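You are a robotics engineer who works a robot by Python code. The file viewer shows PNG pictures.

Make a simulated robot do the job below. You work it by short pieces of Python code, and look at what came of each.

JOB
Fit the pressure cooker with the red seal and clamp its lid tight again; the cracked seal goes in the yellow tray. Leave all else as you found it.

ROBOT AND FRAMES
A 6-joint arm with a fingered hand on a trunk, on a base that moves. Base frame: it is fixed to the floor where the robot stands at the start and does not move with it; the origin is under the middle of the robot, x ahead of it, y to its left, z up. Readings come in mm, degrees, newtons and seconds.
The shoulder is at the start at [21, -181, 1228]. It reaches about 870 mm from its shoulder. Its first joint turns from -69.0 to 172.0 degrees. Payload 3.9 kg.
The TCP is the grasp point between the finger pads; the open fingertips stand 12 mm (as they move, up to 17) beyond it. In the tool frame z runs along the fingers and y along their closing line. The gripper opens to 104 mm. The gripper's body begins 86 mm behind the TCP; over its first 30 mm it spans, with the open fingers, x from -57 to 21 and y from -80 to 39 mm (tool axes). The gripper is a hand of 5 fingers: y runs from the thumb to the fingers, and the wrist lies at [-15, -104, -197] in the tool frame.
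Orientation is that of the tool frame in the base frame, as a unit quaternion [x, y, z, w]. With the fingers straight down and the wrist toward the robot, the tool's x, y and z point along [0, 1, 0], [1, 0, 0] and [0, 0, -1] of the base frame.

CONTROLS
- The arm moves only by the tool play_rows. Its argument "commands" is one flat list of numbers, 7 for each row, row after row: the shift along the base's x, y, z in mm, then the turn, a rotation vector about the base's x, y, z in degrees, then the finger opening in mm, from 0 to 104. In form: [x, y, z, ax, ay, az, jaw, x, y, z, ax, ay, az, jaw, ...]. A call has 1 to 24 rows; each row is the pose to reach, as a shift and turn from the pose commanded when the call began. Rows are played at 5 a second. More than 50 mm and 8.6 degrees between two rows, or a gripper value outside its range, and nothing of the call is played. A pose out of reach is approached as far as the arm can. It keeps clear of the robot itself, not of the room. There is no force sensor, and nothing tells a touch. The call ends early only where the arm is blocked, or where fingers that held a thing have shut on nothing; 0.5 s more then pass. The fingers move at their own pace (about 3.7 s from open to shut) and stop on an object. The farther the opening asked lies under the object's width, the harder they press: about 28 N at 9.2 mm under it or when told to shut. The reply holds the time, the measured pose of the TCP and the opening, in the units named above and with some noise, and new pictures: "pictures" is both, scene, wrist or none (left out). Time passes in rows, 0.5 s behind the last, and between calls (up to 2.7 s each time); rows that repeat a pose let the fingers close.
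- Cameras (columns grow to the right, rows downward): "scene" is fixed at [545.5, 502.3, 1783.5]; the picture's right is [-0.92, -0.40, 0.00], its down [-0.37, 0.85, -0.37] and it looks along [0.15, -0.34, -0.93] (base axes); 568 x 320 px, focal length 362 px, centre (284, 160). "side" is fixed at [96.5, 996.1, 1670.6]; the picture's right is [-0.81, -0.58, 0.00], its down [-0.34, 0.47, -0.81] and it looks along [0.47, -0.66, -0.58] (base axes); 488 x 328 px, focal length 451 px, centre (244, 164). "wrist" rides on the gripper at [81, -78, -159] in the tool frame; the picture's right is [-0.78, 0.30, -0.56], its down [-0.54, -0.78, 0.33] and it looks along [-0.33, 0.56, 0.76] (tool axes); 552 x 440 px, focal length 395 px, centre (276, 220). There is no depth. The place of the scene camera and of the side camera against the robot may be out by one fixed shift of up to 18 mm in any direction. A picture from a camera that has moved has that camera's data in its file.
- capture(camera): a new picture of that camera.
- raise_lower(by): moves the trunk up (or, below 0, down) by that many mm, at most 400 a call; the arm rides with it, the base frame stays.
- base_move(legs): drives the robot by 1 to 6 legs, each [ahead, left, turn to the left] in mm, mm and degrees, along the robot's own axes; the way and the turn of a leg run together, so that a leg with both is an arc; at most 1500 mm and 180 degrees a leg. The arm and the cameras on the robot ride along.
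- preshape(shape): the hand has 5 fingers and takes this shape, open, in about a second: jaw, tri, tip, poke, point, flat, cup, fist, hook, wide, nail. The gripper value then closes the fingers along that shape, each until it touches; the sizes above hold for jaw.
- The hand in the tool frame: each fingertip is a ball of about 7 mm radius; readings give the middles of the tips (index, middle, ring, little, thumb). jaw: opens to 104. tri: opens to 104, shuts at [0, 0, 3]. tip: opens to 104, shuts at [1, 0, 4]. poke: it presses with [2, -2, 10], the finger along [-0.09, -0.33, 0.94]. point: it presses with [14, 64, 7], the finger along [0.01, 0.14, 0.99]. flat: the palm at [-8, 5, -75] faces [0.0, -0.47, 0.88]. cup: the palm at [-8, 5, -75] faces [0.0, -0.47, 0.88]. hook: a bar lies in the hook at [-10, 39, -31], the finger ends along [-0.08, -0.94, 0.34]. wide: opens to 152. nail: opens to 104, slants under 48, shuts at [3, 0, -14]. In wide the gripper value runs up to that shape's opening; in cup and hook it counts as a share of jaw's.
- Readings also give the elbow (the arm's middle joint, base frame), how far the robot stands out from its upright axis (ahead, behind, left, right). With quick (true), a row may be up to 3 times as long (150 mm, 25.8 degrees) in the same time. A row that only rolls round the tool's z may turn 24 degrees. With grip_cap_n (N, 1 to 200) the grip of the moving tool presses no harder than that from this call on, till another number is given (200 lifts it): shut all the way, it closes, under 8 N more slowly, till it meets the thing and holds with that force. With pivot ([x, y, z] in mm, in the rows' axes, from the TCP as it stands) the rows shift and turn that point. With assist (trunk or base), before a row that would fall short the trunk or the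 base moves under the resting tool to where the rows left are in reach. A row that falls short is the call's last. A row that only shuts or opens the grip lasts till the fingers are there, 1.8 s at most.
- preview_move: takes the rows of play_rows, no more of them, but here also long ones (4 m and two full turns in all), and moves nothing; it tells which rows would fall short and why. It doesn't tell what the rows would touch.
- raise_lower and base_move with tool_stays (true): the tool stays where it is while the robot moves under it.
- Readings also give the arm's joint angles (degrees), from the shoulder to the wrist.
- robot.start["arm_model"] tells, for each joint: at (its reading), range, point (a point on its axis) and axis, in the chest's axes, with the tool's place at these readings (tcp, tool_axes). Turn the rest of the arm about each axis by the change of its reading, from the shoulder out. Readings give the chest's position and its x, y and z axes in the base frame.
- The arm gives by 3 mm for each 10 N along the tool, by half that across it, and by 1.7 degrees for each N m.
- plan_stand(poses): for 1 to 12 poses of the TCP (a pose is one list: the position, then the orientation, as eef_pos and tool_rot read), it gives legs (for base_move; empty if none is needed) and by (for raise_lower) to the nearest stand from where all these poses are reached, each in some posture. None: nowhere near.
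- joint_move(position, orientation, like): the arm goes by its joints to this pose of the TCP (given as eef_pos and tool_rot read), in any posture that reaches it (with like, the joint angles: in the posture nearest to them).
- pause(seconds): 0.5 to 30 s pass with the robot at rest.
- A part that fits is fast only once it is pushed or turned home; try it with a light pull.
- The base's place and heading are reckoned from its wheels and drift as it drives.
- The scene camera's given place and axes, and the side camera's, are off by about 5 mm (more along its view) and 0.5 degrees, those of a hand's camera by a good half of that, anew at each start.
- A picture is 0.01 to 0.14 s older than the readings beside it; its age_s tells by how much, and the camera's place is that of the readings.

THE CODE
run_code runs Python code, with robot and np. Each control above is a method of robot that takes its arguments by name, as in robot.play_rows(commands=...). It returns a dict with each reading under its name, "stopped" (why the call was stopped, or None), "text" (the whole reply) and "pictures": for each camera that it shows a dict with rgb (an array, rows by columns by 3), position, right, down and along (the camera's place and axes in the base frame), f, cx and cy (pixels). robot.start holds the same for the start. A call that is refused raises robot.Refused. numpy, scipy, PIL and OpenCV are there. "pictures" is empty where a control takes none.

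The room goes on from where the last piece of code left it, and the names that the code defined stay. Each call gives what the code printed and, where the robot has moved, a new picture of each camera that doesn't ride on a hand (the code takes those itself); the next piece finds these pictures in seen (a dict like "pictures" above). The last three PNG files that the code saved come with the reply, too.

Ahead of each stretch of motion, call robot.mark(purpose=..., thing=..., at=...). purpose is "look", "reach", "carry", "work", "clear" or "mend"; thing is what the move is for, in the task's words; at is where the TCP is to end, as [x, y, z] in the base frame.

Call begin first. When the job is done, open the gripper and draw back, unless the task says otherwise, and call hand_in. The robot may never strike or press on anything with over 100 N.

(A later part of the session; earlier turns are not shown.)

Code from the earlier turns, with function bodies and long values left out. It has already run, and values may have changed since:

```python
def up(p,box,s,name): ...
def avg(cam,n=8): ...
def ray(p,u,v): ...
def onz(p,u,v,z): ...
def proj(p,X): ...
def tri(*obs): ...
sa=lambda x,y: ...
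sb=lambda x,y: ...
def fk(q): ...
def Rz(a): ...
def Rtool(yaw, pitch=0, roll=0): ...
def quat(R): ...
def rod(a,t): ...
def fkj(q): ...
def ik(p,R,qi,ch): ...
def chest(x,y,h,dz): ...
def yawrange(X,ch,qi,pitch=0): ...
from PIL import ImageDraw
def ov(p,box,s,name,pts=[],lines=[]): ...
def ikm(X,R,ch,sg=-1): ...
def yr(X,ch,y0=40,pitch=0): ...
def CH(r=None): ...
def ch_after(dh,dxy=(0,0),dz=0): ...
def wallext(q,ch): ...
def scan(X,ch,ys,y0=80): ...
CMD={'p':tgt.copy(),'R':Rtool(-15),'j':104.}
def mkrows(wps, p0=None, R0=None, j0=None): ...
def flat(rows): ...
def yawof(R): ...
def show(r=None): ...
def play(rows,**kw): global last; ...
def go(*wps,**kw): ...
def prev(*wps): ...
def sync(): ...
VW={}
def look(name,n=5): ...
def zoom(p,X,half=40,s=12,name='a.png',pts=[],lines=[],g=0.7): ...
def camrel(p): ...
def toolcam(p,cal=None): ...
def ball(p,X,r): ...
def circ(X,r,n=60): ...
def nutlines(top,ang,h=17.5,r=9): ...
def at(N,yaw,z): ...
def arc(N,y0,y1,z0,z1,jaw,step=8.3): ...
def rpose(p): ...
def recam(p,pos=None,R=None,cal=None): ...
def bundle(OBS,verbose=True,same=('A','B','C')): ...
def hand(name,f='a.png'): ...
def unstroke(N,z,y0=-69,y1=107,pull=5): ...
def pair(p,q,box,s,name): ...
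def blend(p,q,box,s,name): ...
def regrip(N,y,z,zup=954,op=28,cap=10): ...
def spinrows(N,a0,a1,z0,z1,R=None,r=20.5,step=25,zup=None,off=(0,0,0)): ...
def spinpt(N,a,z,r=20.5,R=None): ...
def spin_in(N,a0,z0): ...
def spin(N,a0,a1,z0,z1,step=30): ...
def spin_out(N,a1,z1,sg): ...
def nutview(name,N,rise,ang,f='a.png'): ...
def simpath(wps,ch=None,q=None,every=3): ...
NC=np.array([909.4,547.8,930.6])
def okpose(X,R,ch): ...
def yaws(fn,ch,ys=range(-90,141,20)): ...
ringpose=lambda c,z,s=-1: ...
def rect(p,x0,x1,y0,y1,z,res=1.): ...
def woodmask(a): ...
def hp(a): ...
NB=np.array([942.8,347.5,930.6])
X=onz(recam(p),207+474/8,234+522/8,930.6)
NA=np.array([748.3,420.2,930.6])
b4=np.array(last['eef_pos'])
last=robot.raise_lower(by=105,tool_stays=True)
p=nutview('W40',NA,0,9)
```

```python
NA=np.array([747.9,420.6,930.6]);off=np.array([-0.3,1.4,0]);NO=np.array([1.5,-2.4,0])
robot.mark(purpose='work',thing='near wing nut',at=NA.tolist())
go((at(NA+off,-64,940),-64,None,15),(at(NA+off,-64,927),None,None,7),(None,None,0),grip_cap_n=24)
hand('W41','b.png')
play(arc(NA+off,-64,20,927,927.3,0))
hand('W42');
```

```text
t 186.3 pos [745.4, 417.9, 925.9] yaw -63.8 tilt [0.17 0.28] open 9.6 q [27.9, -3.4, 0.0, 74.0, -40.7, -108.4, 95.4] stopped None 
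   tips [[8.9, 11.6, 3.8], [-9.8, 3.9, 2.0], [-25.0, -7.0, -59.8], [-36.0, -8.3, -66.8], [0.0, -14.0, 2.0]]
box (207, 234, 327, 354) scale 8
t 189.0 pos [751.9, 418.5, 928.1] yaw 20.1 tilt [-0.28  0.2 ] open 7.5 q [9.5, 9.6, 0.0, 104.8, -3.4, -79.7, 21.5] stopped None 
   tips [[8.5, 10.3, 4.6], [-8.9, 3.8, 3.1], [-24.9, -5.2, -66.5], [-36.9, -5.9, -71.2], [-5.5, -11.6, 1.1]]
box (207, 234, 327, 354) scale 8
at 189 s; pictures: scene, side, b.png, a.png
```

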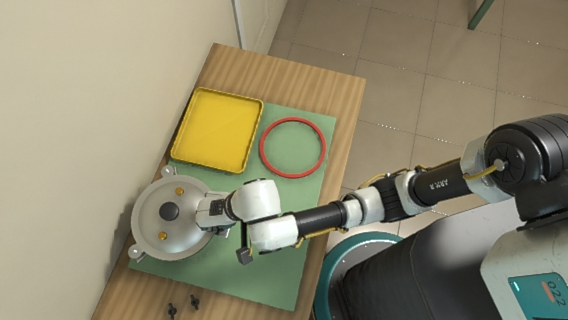

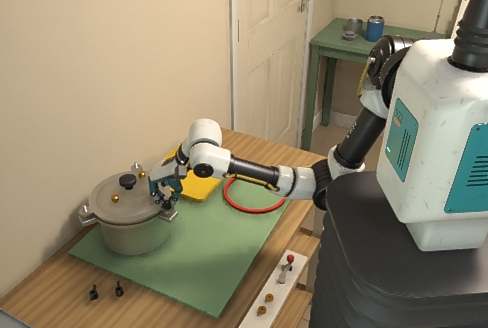

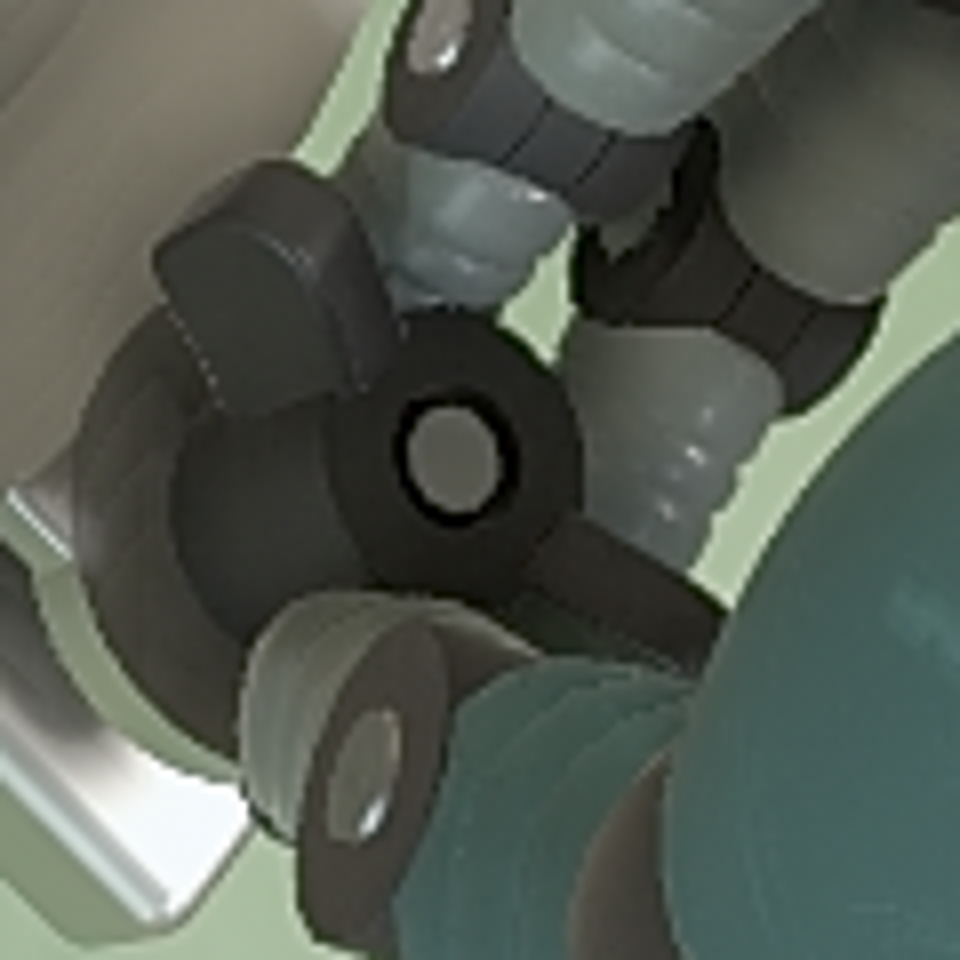

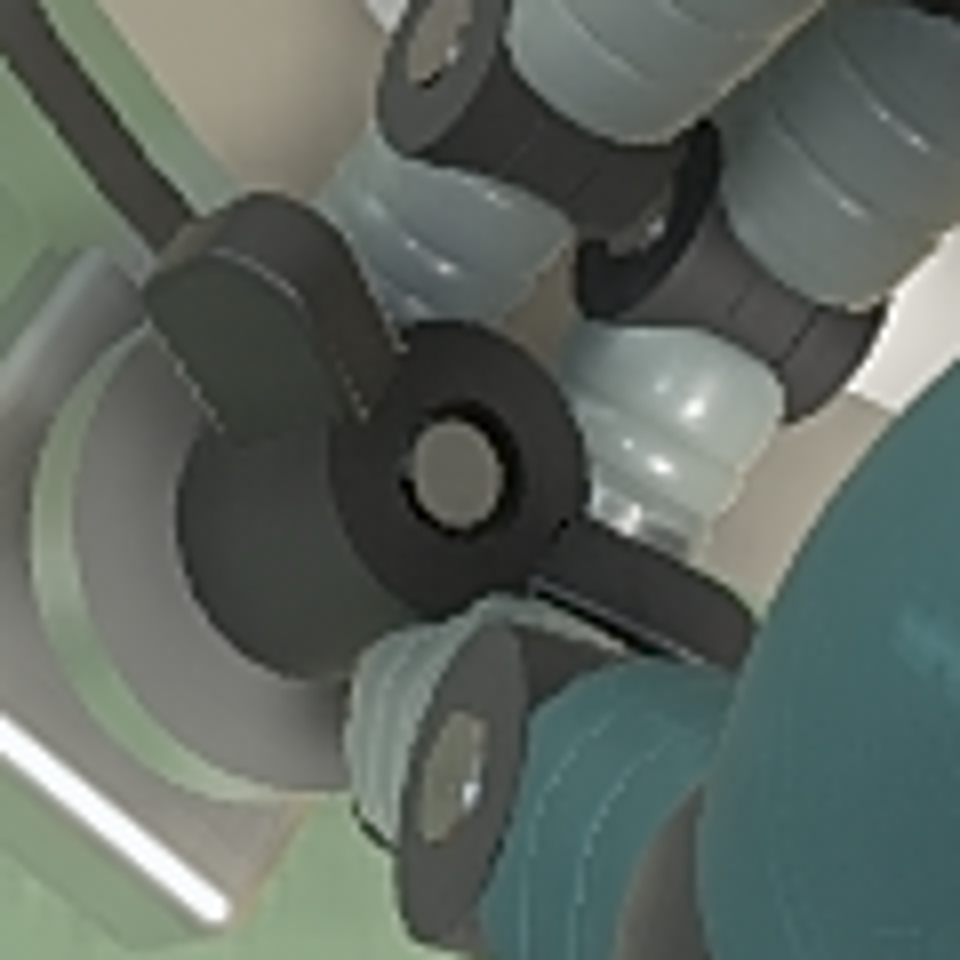

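```python
wp=[(None,None,28),([748,421,955],26,None,14),([748,421,968],Rtool(50,15),None,14,8)]
prev(*wp,([728,420,933],None,None),([748,400,933],None,None),([768,420,933],None,None),([748,440,933],None,None))
go(*wp)
last=robot.preshape(shape='poke');show()
p=nutview('W43',NA,0.3,98)
```

```text
every row is in reach
fingertips at the last pose, as now bent (base frame): [[750.0, 453.0, 932.0], [758.0, 436.0, 931.0], [754.0, 406.0, 995.0], [762.0, 397.0, 1000.0], [746.0, 426.0, 929.0]]
t 192.3 pos [748.4, 418.9, 967.0] yaw 50.0 tilt [ 8.77 11.44] open 30.3 q [-1.1, 28.5, 0.0, 116.0, 27.9, -60.1, 4.2] stopped None 
   tips [[8.7, 20.9, 4.2], [-8.3, 20.8, 3.3], [-25.5, -7.0, -56.2], [-36.3, -7.8, -61.5], [0.4, -21.9, 3.2]]
t 193.9 pos [748.1, 419.0, 967.1] yaw 50.0 tilt [ 8.77 11.44] open 0.0 q [-1.1, 28.5, 0.0, 116.1, 27.9, -60.1, 4.2] stopped None 
   tips [[2.1, 6.6, 6.0], [-8.6, -3.8, -41.7], [-24.4, -7.2, -49.6], [-38.8, -9.1, -55.8], [11.0, 1.2, -38.6]]
box (175, 270, 275, 370) scale 10
at 194 s; pictures: scene, side, a.png
```

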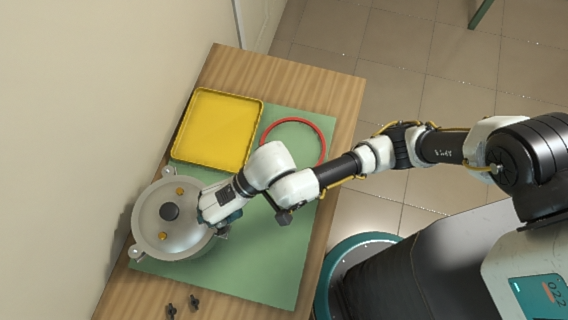

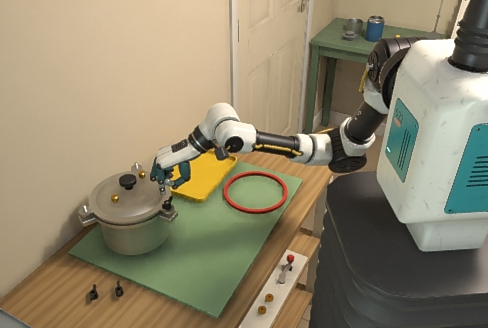

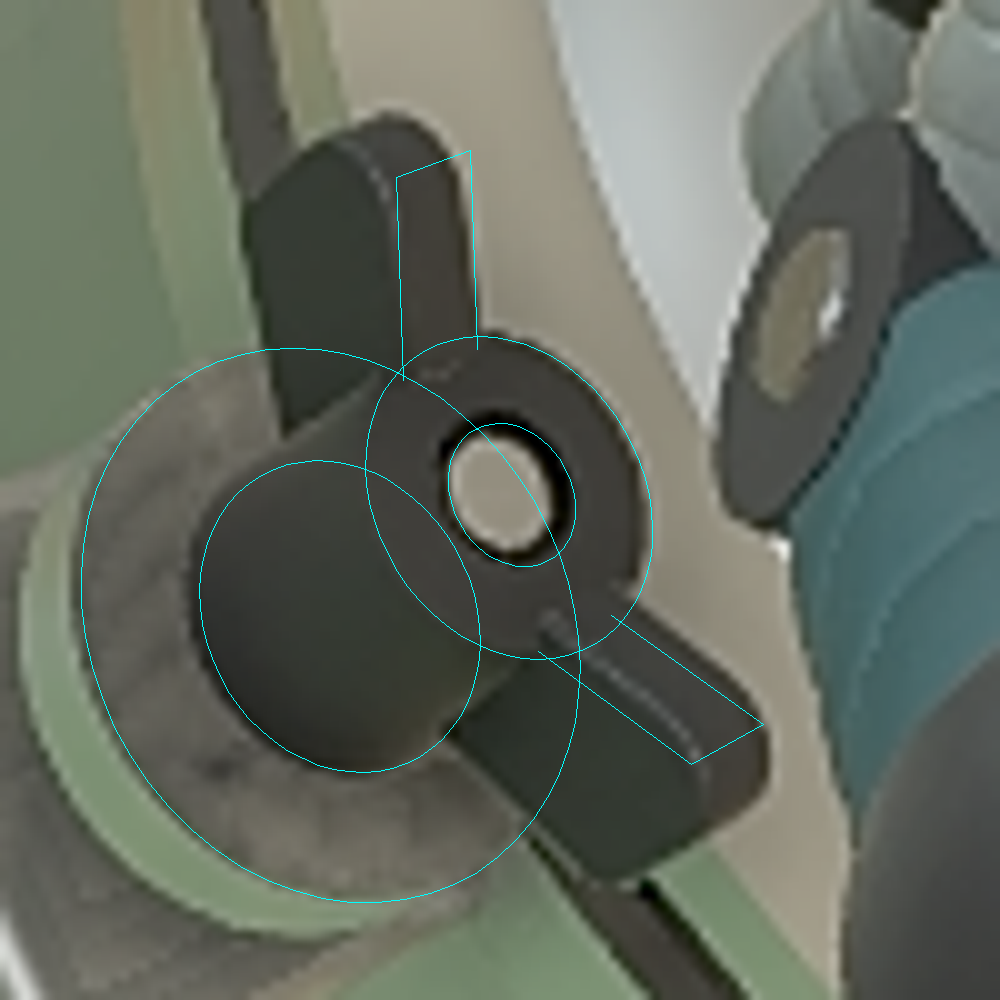

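```python
NA=np.array([747.8,420.9,930.6]);Nc=NA+[-0.2,1.5,0]
play(spin_in(Nc,200,931)+spin(Nc,200,1907,931,935)+spin_out(Nc,1907,935,1)[:2]+[(Nc+[-1,-1,37],Rtool(50,8),28),(Nc+[0,0,41],Rtool(50),28)])
p=nutview('W44',NA,5.3,140)
for M,y,z in(((700,640),50,775),((690,600),55,775),((680,505),60,785),((660,580),60,775)):
    print(M);prev(([735,520,975],y,None,35),([M[0],M[1],900],None,None,35),(at(M,y,z),None,None,30))
```

```text
t 208.9 pos [746.5, 422.0, 971.2] yaw 50.2 tilt [-0.43  0.16] open 0.0 q [10.7, 23.1, 0.0, 111.7, 26.8, -83.6, 0.3] stopped None 
   tips [[3.1, 0.0, 3.1], [-9.6, -4.2, -46.5], [-25.4, -6.8, -54.3], [-36.5, -8.6, -61.3], [6.3, -2.9, -40.8]]
box (180, 260, 280, 360) scale 10
(700, 640)
would fall short: row 8, 9, 10 (row 8: the arm would meet the robot's body; short by 19.0 mm and 0.0 degrees; another posture of the arm reaches the last pose; with assist the robot looks for a place from which the rows are in reach)
fingertips at the last pose, as now bent (base frame): [[701.0, 641.0, 772.0], [708.0, 631.0, 822.0], [718.0, 618.0, 829.0], [726.0, 609.0, 836.0], [697.0, 641.0, 816.0]]
(690, 600)
every row is in reach
fingertips at the last pose, as now bent (base frame): [[690.0, 601.0, 772.0], [698.0, 591.0, 822.0], [710.0, 580.0, 829.0], [718.0, 571.0, 836.0], [686.0, 601.0, 816.0]]
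(680, 505)
every row is in reach
fingertips at the last pose, as now bent (base frame): [[680.0, 506.0, 782.0], [689.0, 497.0, 832.0], [701.0, 486.0, 839.0], [711.0, 479.0, 846.0], [676.0, 505.0, 826.0]]
(660, 580)
would fall short: row 7, 8, 9 (row 7: the arm would meet the robot's body; short by 9.0 mm and 0.0 degrees; another posture of the arm reaches the last pose; with assist the robot looks for a place from which the rows are in reach)
fingertips at the last pose, as now bent (base frame): [[660.0, 581.0, 772.0], [669.0, 572.0, 822.0], [681.0, 561.0, 829.0], [691.0, 554.0, 836.0], [656.0, 580.0, 816.0]]
at 209 s; pictures: scene, side, a.png
```

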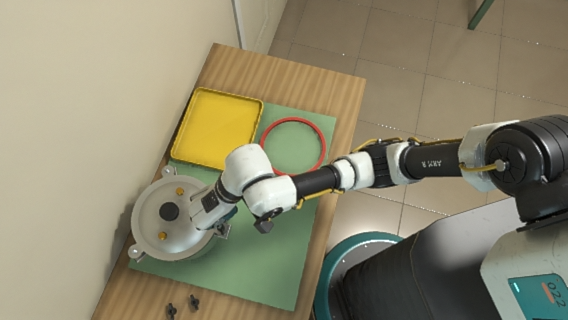

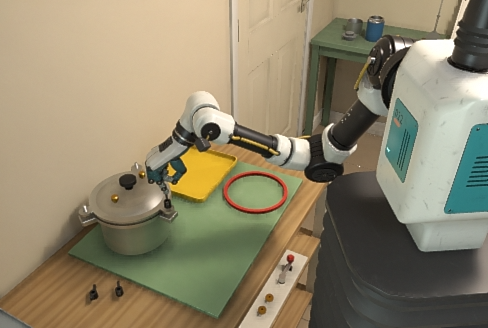

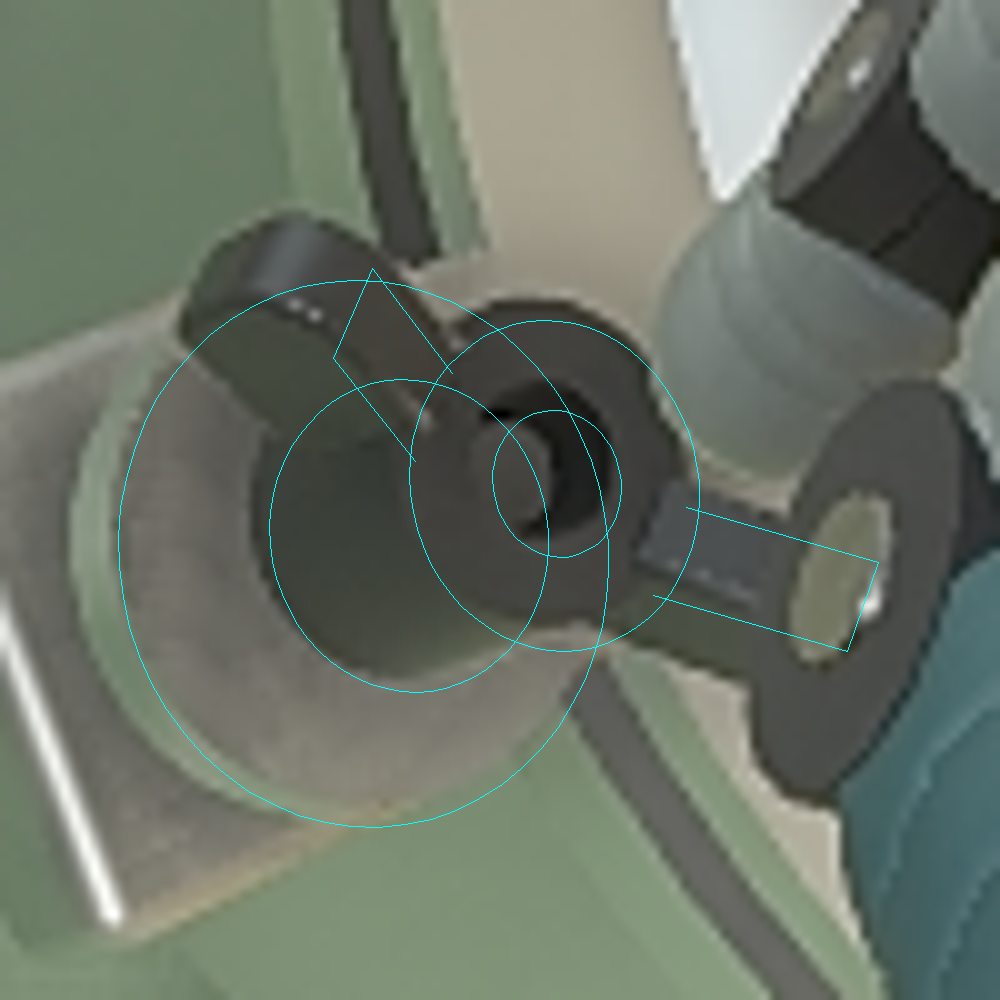

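```python
X=onz(recam(p),180+545/10,260+460/10,936.4);print(X);NA=np.array([747.7,421.6,930.6])
robot.mark(purpose='reach',thing='near wing nut',at=[748,421,933])
last=robot.preshape(shape='tri');CMD['j']=104
off=np.array([0,1.0,0]);NO=np.array([0,-2.2,0])
go((at(NA,50,952)+off,50,32,2.2),(at(NA,50,933)+off,None,28,6),(None,None,0),grip_cap_n=10)
robot.mark(purpose='carry',thing='near wing nut',at=[680,507,784])
go((CMD['p']+[0,0,8],None,0,4))
hand('W45');
```

```text
[747.39 422.3  936.4 ]
t 214.6 pos [748.9, 421.9, 932.6] yaw 50.2 tilt [-0.43  0.16] open 10.1 q [9.0, 20.8, 0.0, 106.9, 24.8, -77.9, -2.7] stopped None 
   tips [[8.7, 10.5, 3.8], [-8.1, 10.7, 3.3], [-25.2, -7.6, -60.1], [-36.2, -7.8, -66.4], [0.1, -15.9, 2.9]]
t 215.6 pos [748.4, 422.6, 941.0] yaw 50.2 tilt [-0.43  0.16] open 10.0 q [9.3, 21.2, 0.0, 107.9, 25.1, -79.1, -2.1] stopped None 
   tips [[8.7, 10.5, 3.8], [-8.9, 10.7, 4.1], [-25.8, -4.9, -65.6], [-36.1, -5.8, -70.0], [0.1, -15.9, 2.9]]
box (207, 234, 327, 354) scale 8
at 216 s; pictures: scene, side, a.png
```

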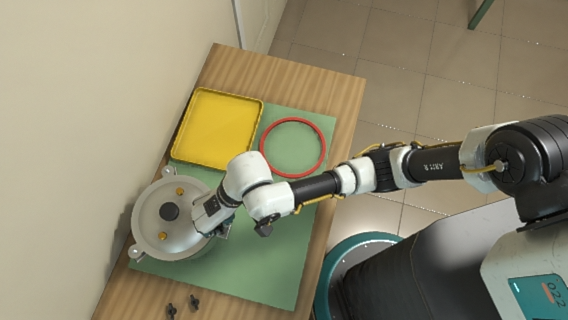

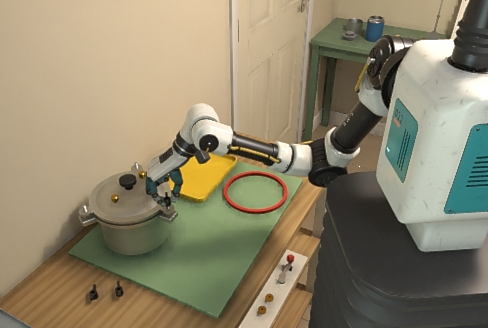

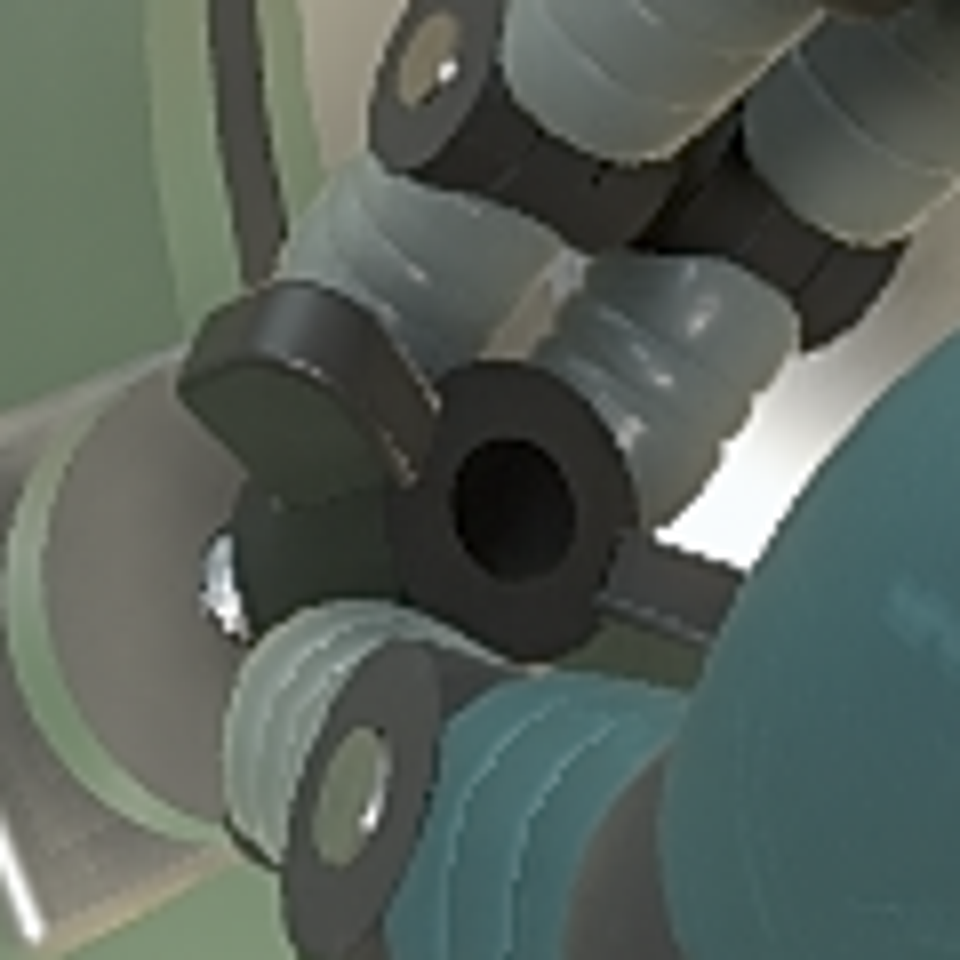

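```python
P0=CMD['p'].copy();MA=np.array([680,507.])
wp=[(P0+[0,0,12],None,0,6),(P0+[-8,8,28],None,0,20),([690,495,955],58,None,35),([680,507,900],60,None,35),(at(MA,60,805),None,None,35),(at(MA,60,790),None,None,8),(at(MA,60,781.5),None,None,4)]
prev(*wp)
go(*wp)
hand('W46','b.png');print(last['eef_pos']-CMD['p'])
```

```text
every row is in reach
fingertips at the last pose, as now bent (base frame): [[678.0, 520.0, 777.0], [694.0, 512.0, 777.0], [701.0, 491.0, 846.0], [711.0, 484.0, 851.0], [673.0, 493.0, 778.0]]
t 219.0 pos [682.0, 508.8, 785.4] yaw 59.9 tilt [-0.3  0.2] open 12.5 q [8.6, 1.0, 0.0, 84.7, 14.6, -58.6, -22.5] stopped None 
   tips [[7.2, 9.4, 2.5], [-9.3, 10.0, 3.1], [-25.0, -4.3, -65.5], [-36.1, -5.8, -70.0], [-0.9, -16.2, 1.9]]
box (207, 234, 327, 354) scale 8
[ 0.9  -0.11  3.9 ]
at 219 s; pictures: scene, side, b.png
```

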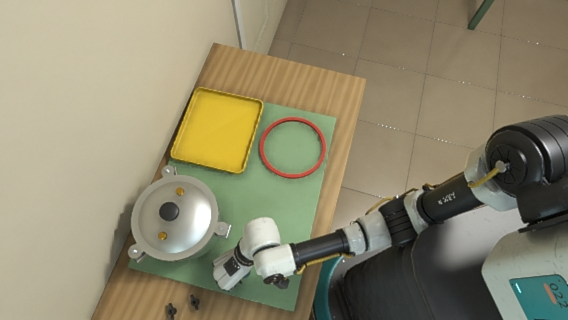

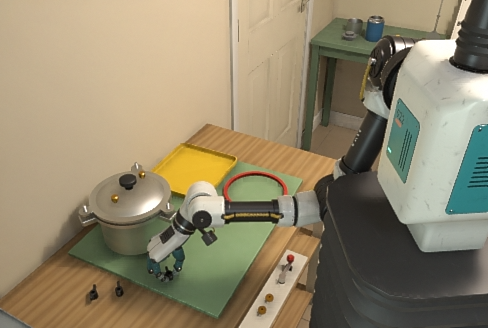

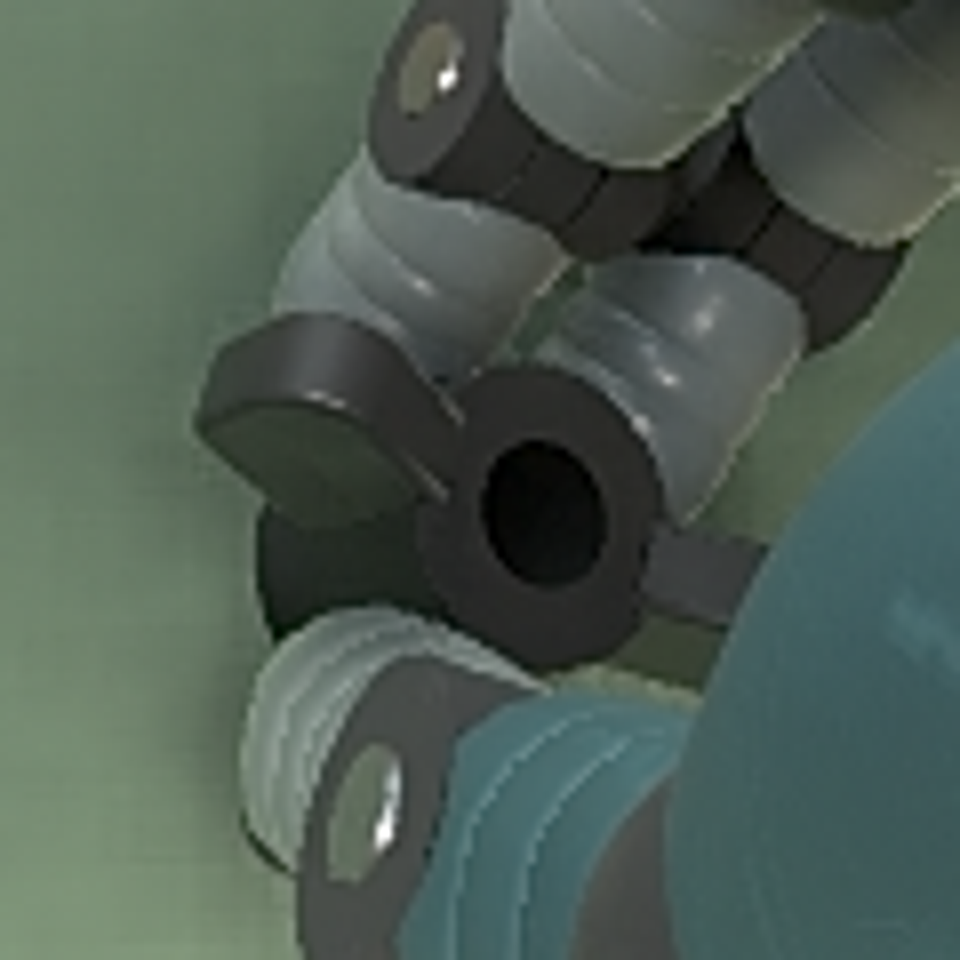

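```python
robot.mark(purpose='clear',thing='near wing nut',at=[681,509,825])
go((None,None,28),(CMD['p']+[0,0,42],None,None,14))
p=look('W47');zoom(recam(p),[680,507,790],50,8,'c.png',lines=nutlines([680,507,789.5],155))
t=toolcam(p);im=ov(t,(-100,-100,652,540),1.5,None,lines=[circ([0,-2,42],120),circ([0,-2,62],120),circ([0,-2,42],100)]);d=ImageDraw.Draw(im)
for a in range(-60,181,15):
    u,v=(proj(t,[120*np.sin(np.radians(a)),120*np.cos(np.radians(a))-2,42])+100)*1.5;d.text((u,v),str(a),fill='yellow')
im.save('a.png')
S3=avg('scene',12);D3=avg('side',12);up(D3,(70,150,185,235),10,'b.png')
```

```text
t 220.9 pos [679.1, 506.9, 823.4] yaw 59.7 tilt [-0.58  0.04] open 27.3 q [8.3, 0.8, 0.0, 92.1, 13.5, -65.8, -20.5] stopped None 
   tips [[9.5, 21.1, 4.5], [-8.8, 21.7, 4.6], [-24.8, -6.6, -56.7], [-36.0, -7.8, -62.0], [-0.2, -21.6, 3.6]]
box (185, 256, 285, 356) scale 8
at 221 s; pictures: scene, side, c.png, a.png, b.png
```

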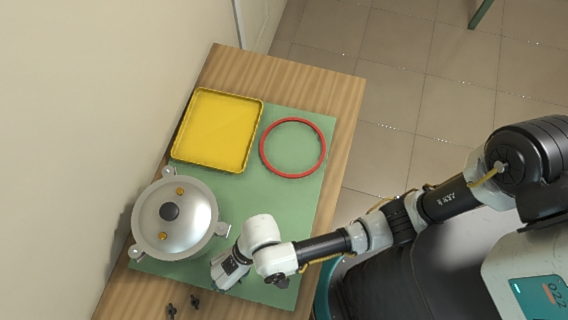

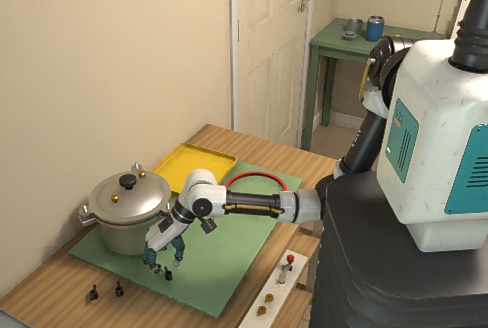

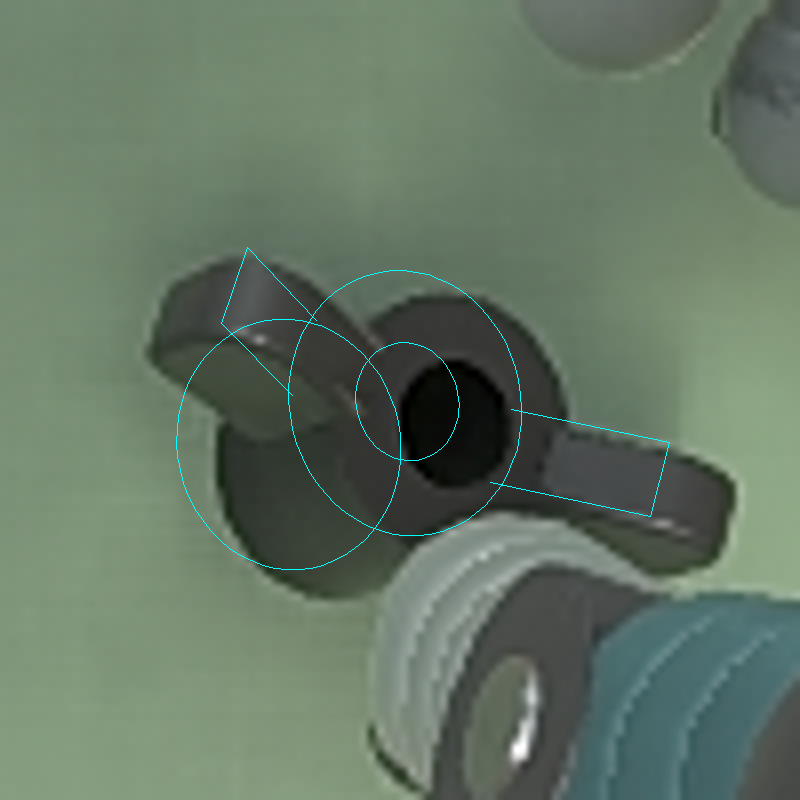

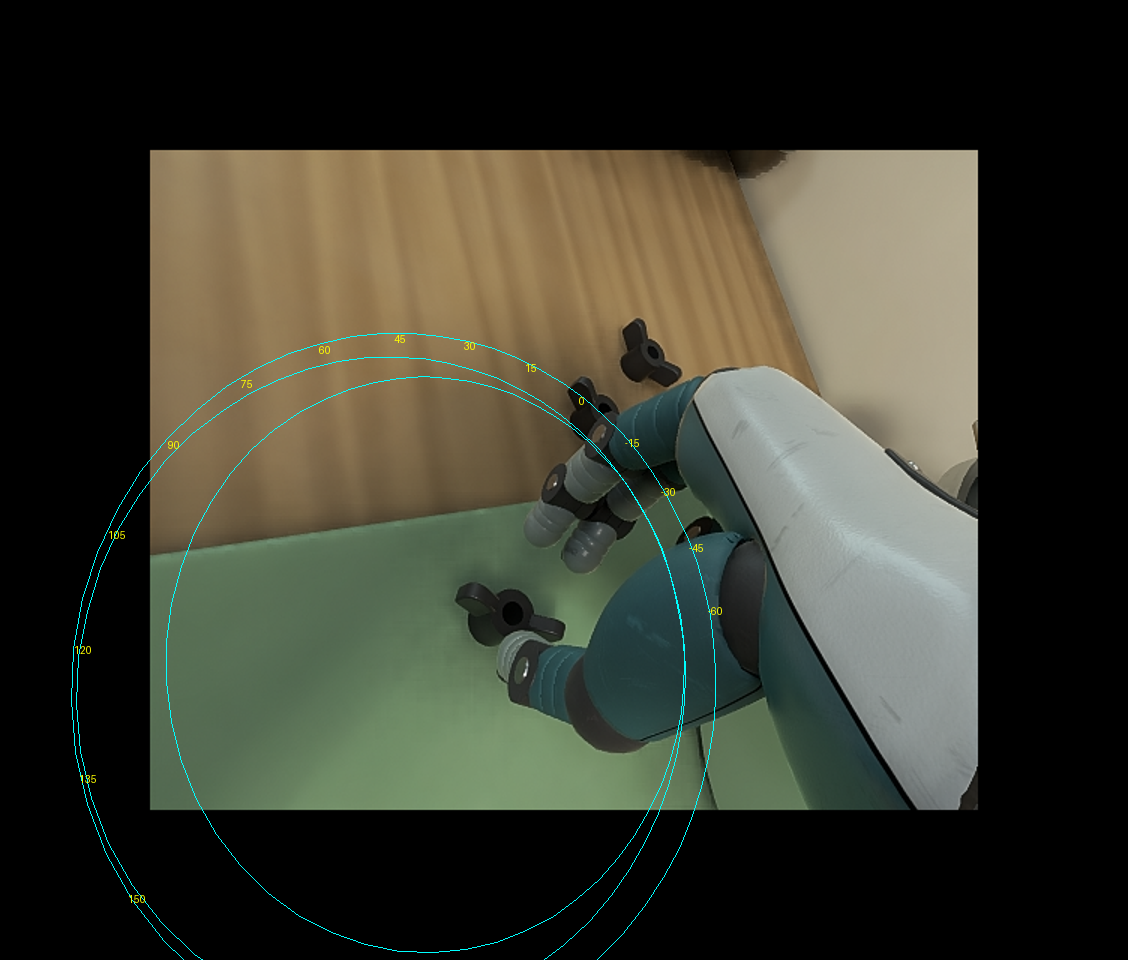

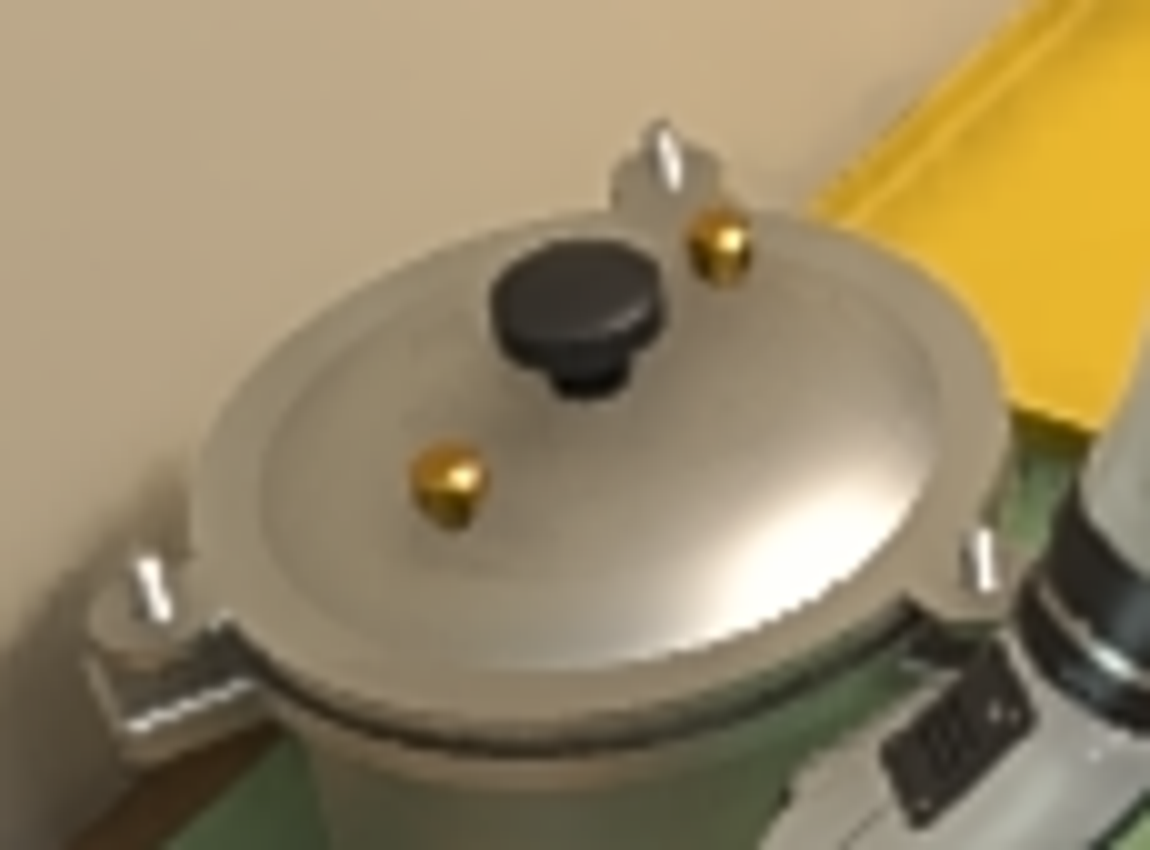

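```python
MAm=onz(recam(p),185+454/8,256+423/8,790);print('nut A at',MAm)
PC=(NA+NB+NC)/3;print(PC,[np.linalg.norm(x-PC) for x in(NA,NB,NC)])
wp=[([682,507,930],55,55,40),([760,480,995],42,None,35),([PC[0],PC[1],992],25,64,30)]
prev(*wp)
for y in(25,50,80):
    w2=wp+[([PC[0],PC[1],1010],None,None),([645,330,1000],y,None),([645,330,824],None,None)]
    print(y);prev(*w2);simpath(w2,every=6)
```

```text
nut A at [683.42 505.34 790.  ]
[866.63 438.97 930.6 ] [np.float64(120.19458760230793), np.float64(119.0273591331935), np.float64(116.9345210886084)]
every row is in reach
fingertips at the last pose, as now bent (base frame): [[882.0, 454.0, 988.0], [890.0, 438.0, 987.0], [871.0, 412.0, 1047.0], [875.0, 401.0, 1053.0], [847.0, 428.0, 989.0]]
25
every row is in reach
fingertips at the last pose, as now bent (base frame): [[660.0, 345.0, 820.0], [668.0, 329.0, 819.0], [650.0, 303.0, 879.0], [654.0, 292.0, 885.0], [625.0, 319.0, 821.0]]
[681. 508. 859.] 58 [  9.   1.   0.  97.  12. -71. -18.] 0 24 elbow [ 370.  260. 1013.]
[760. 480. 995.] 42 [ 22.   9.   0. 104.  10. -88.   1.] 0 27 elbow [ 454.  266. 1042.]
[ 835.  423. 1009.] 25 [ 26.  19.   0.  95.   9. -85.  15.] 0 30 elbow [ 501.  235. 1066.]
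[ 645.  330. 1000.] 25 [-14.  30.   0. 140.  10. -90.  36.] 0 4 elbow [ 385.   58. 1050.]
[645. 330. 824.] 25 [-19.  13.   0. 112.  -2. -58.  25.] 0 32 elbow [ 298.  101. 1021.]
50
would fall short: row 19 (row 19: the arm can't take that pose from this posture; short by 18.0 mm and 2.0 degrees; another posture of the arm reaches the last pose; with assist the robot looks for a place from which the rows are in reach)
fingertips at the last pose, as now bent (base frame): [[652.0, 350.0, 820.0], [666.0, 339.0, 819.0], [660.0, 307.0, 879.0], [668.0, 299.0, 885.0], [631.0, 312.0, 821.0]]
[681. 508. 859.] 58 [  9.   1.   0.  97.  12. -71. -18.] 0 24 elbow [ 370.  260. 1013.]
[760. 480. 995.] 42 [ 22.   9.   0. 104.  10. -88.   1.] 0 27 elbow [ 454.  266. 1042.]
[ 835.  423. 1009.] 29 [ 26.  20.   0.  95.  13. -85.  12.] 0 30 elbow [ 504.  229. 1068.]
[ 645.  330. 1000.] 50 [-41.  87.   0. 138.  24. -41.  61.] 31 6 elbow [ 532.  -33. 1303.]
[645. 330. 894.] 50 [-71. 118.   0. 113. -37. -31. 143.] 0 -5 elbow [ 616.   89. 1358.]
[645. 330. 859.] 50 [-79. 127.   0. 106. -44. -36. 159.] 0 -13 elbow [ 632.  141. 1343.]
[645. 330. 824.] 50 [-87. 134.   0. 100. -46. -40. 169.] 0 -21 elbow [ 638.  181. 1318.]
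80
would fall short: row 19, 20 (row 19: the arm can't take that pose from this posture; short by 35.0 mm and 8.0 degrees; another posture of the arm reaches the last pose; with assist the robot looks for a place from which the rows are in reach)
fingertips at the last pose, as now bent (base frame): [[640.0, 351.0, 820.0], [658.0, 348.0, 819.0], [669.0, 317.0, 879.0], [680.0, 315.0, 885.0], [641.0, 307.0, 821.0]]
[681. 508. 859.] 58 [  9.   1.   0.  97.  12. -71. -18.] 0 24 elbow [ 370.  260. 1013.]
[760. 480. 995.] 42 [ 22.   9.   0. 104.  10. -88.   1.] 0 27 elbow [ 454.  266. 1042.]
[ 835.  423. 1009.] 33 [ 26.  22.   0.  95.  16. -84.   9.] 0 31 elbow [ 507.  222. 1070.]
[ 645.  330. 1000.] 80 [-24.  77.   0. 134.  73. -43.  -5.] 57 10 elbow [ 517.  -36. 1257.]
[645. 330. 965.] 80 [-32.  79.   0. 130.  61. -35.   2.] 6 14 elbow [ 514.  -41. 1268.]
[645. 330. 824.] 80 [-17.  36.   0. 110.  54. -57. -34.] 0 34 elbow [ 397.   32. 1069.]
at 221 s; pictures: scene, side
```

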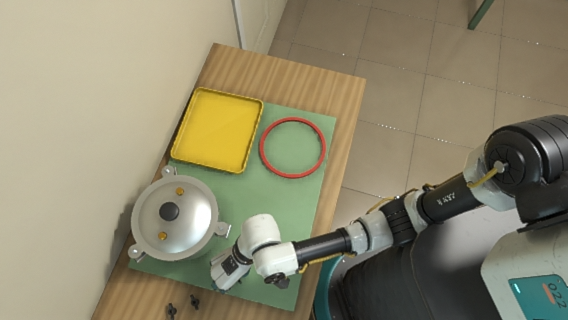

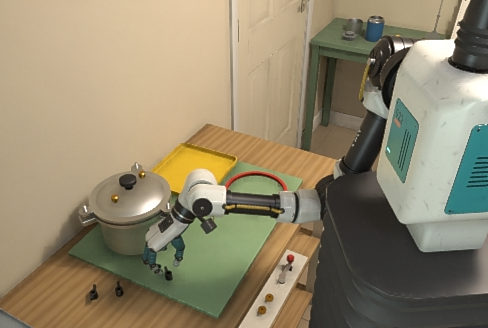

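```python
PC=np.array([866.6,440.6,930.6])
robot.mark(purpose='reach',thing='lid',at=[867,441,958])
go(([682,507,930],55,55,40),([760,480,995],42,64,35),([PC[0],PC[1],992],25,64,30))
p=look('W48');q=recam(p)
K=np.array([PC[0],PC[1],963.]);NC=np.array([909.2,552.8,930.6])
q['rgb']=255*(q['rgb']/255)**.7
ov(q,(80,130,400,440),3.6,'a.png',lines=[circ(K,23),circ(K-[0,0,11],23),circ(K-[0,0,50],100),circ(NC,3),circ(NC-[0,0,17.5],16)])
```

```text
t 223.6 pos [867.3, 438.4, 992.4] yaw 25.1 tilt [-0.64  0.27] open 63.8 q [30.6, 17.5, 0.0, 85.2, 8.6, -80.1, 12.9] stopped None 
   tips [[9.0, 39.4, 3.2], [-8.2, 39.4, 4.4], [-26.1, -7.3, -55.0], [-36.0, -7.8, -62.0], [-0.1, -40.9, 2.9]]
at 224 s; pictures: scene, side, a.png
```

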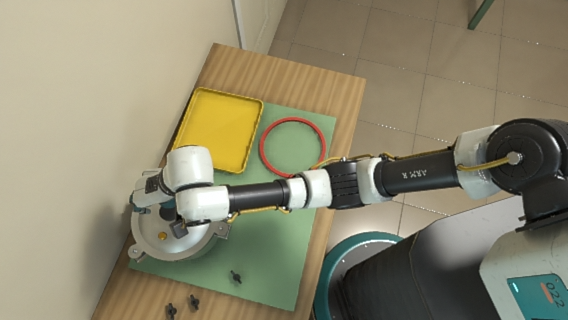

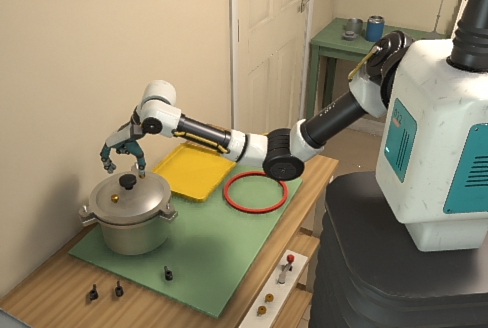

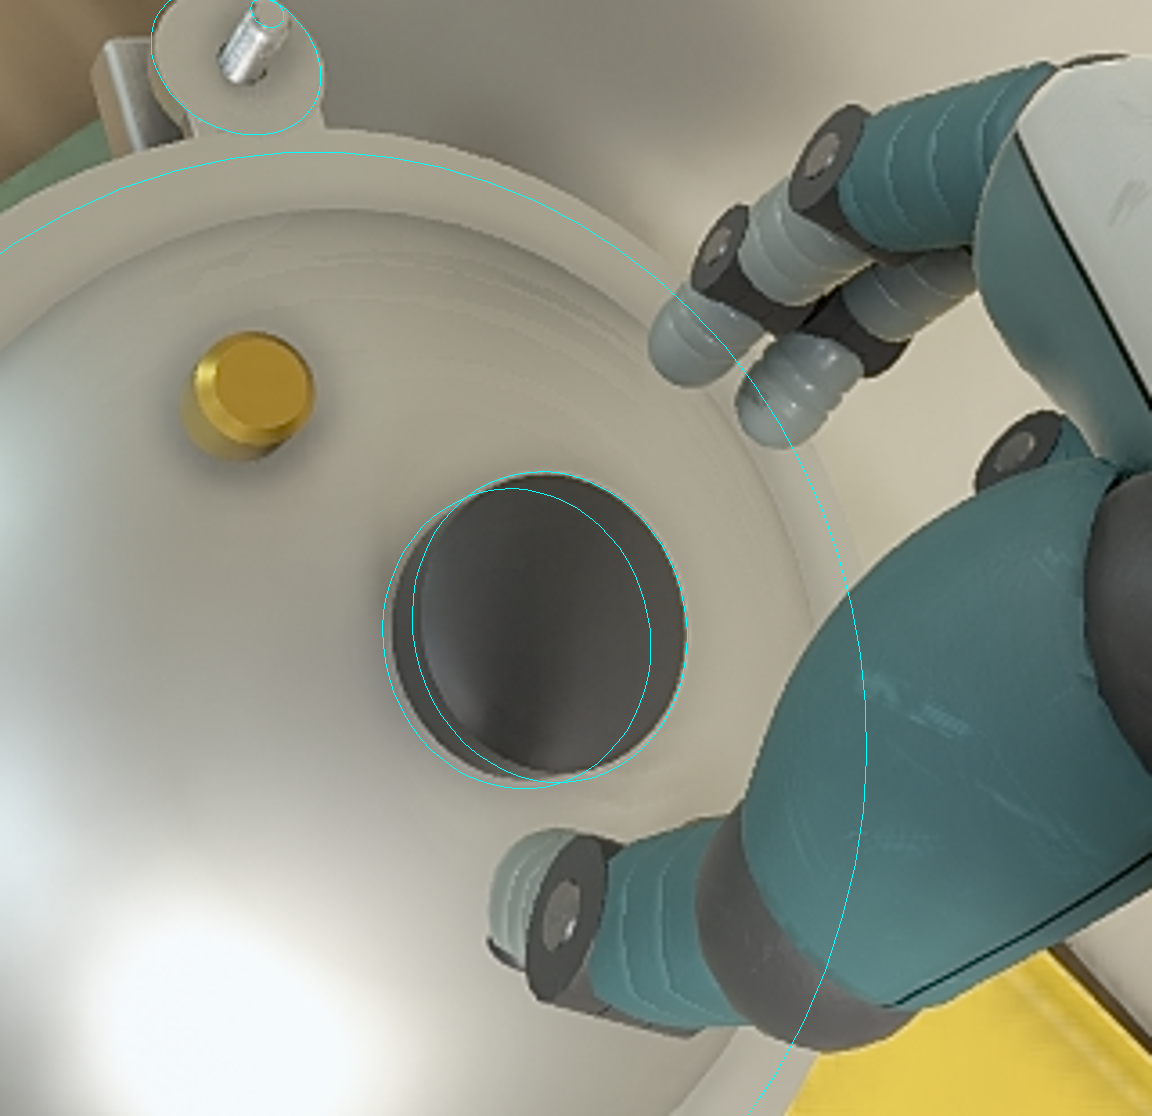

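```python
NO=np.array([0,-1.5,0]);off=np.array([-0.3,1.3,-0.3])
go((at(PC,25,968)+off,None,58,12),(at(PC,25,956.5)+off,None,56,6),(None,None,20),grip_cap_n=200)
def lidview(name,f='a.png'):
    p=look(name);q=recam(p);q['rgb']=255*(q['rgb']/255)**.8
    ov(q,(0,90,400,440),3,f,lines=[circ(K,22),circ(K-[0,0,50],105),circ(NC,3),circ(NC-[0,0,17.5],16)]);return p
lidview('W49');print(last['eef_pos']-CMD['p'])
```

```text
t 226.3 pos [866.6, 441.4, 950.5] yaw 24.9 tilt [-1.46 -0.16] open 28.1 q [29.4, 15.9, 0.0, 79.6, 7.1, -74.3, 12.7] stopped None 
   tips [[9.7, 18.8, 3.6], [-8.8, 16.3, 2.4], [-25.2, -7.1, -61.5], [-35.5, -7.7, -67.3], [1.5, -19.4, -0.3]]
[-1.06 -1.13 -5.7 ]
at 226 s; pictures: scene, side, a.png
```

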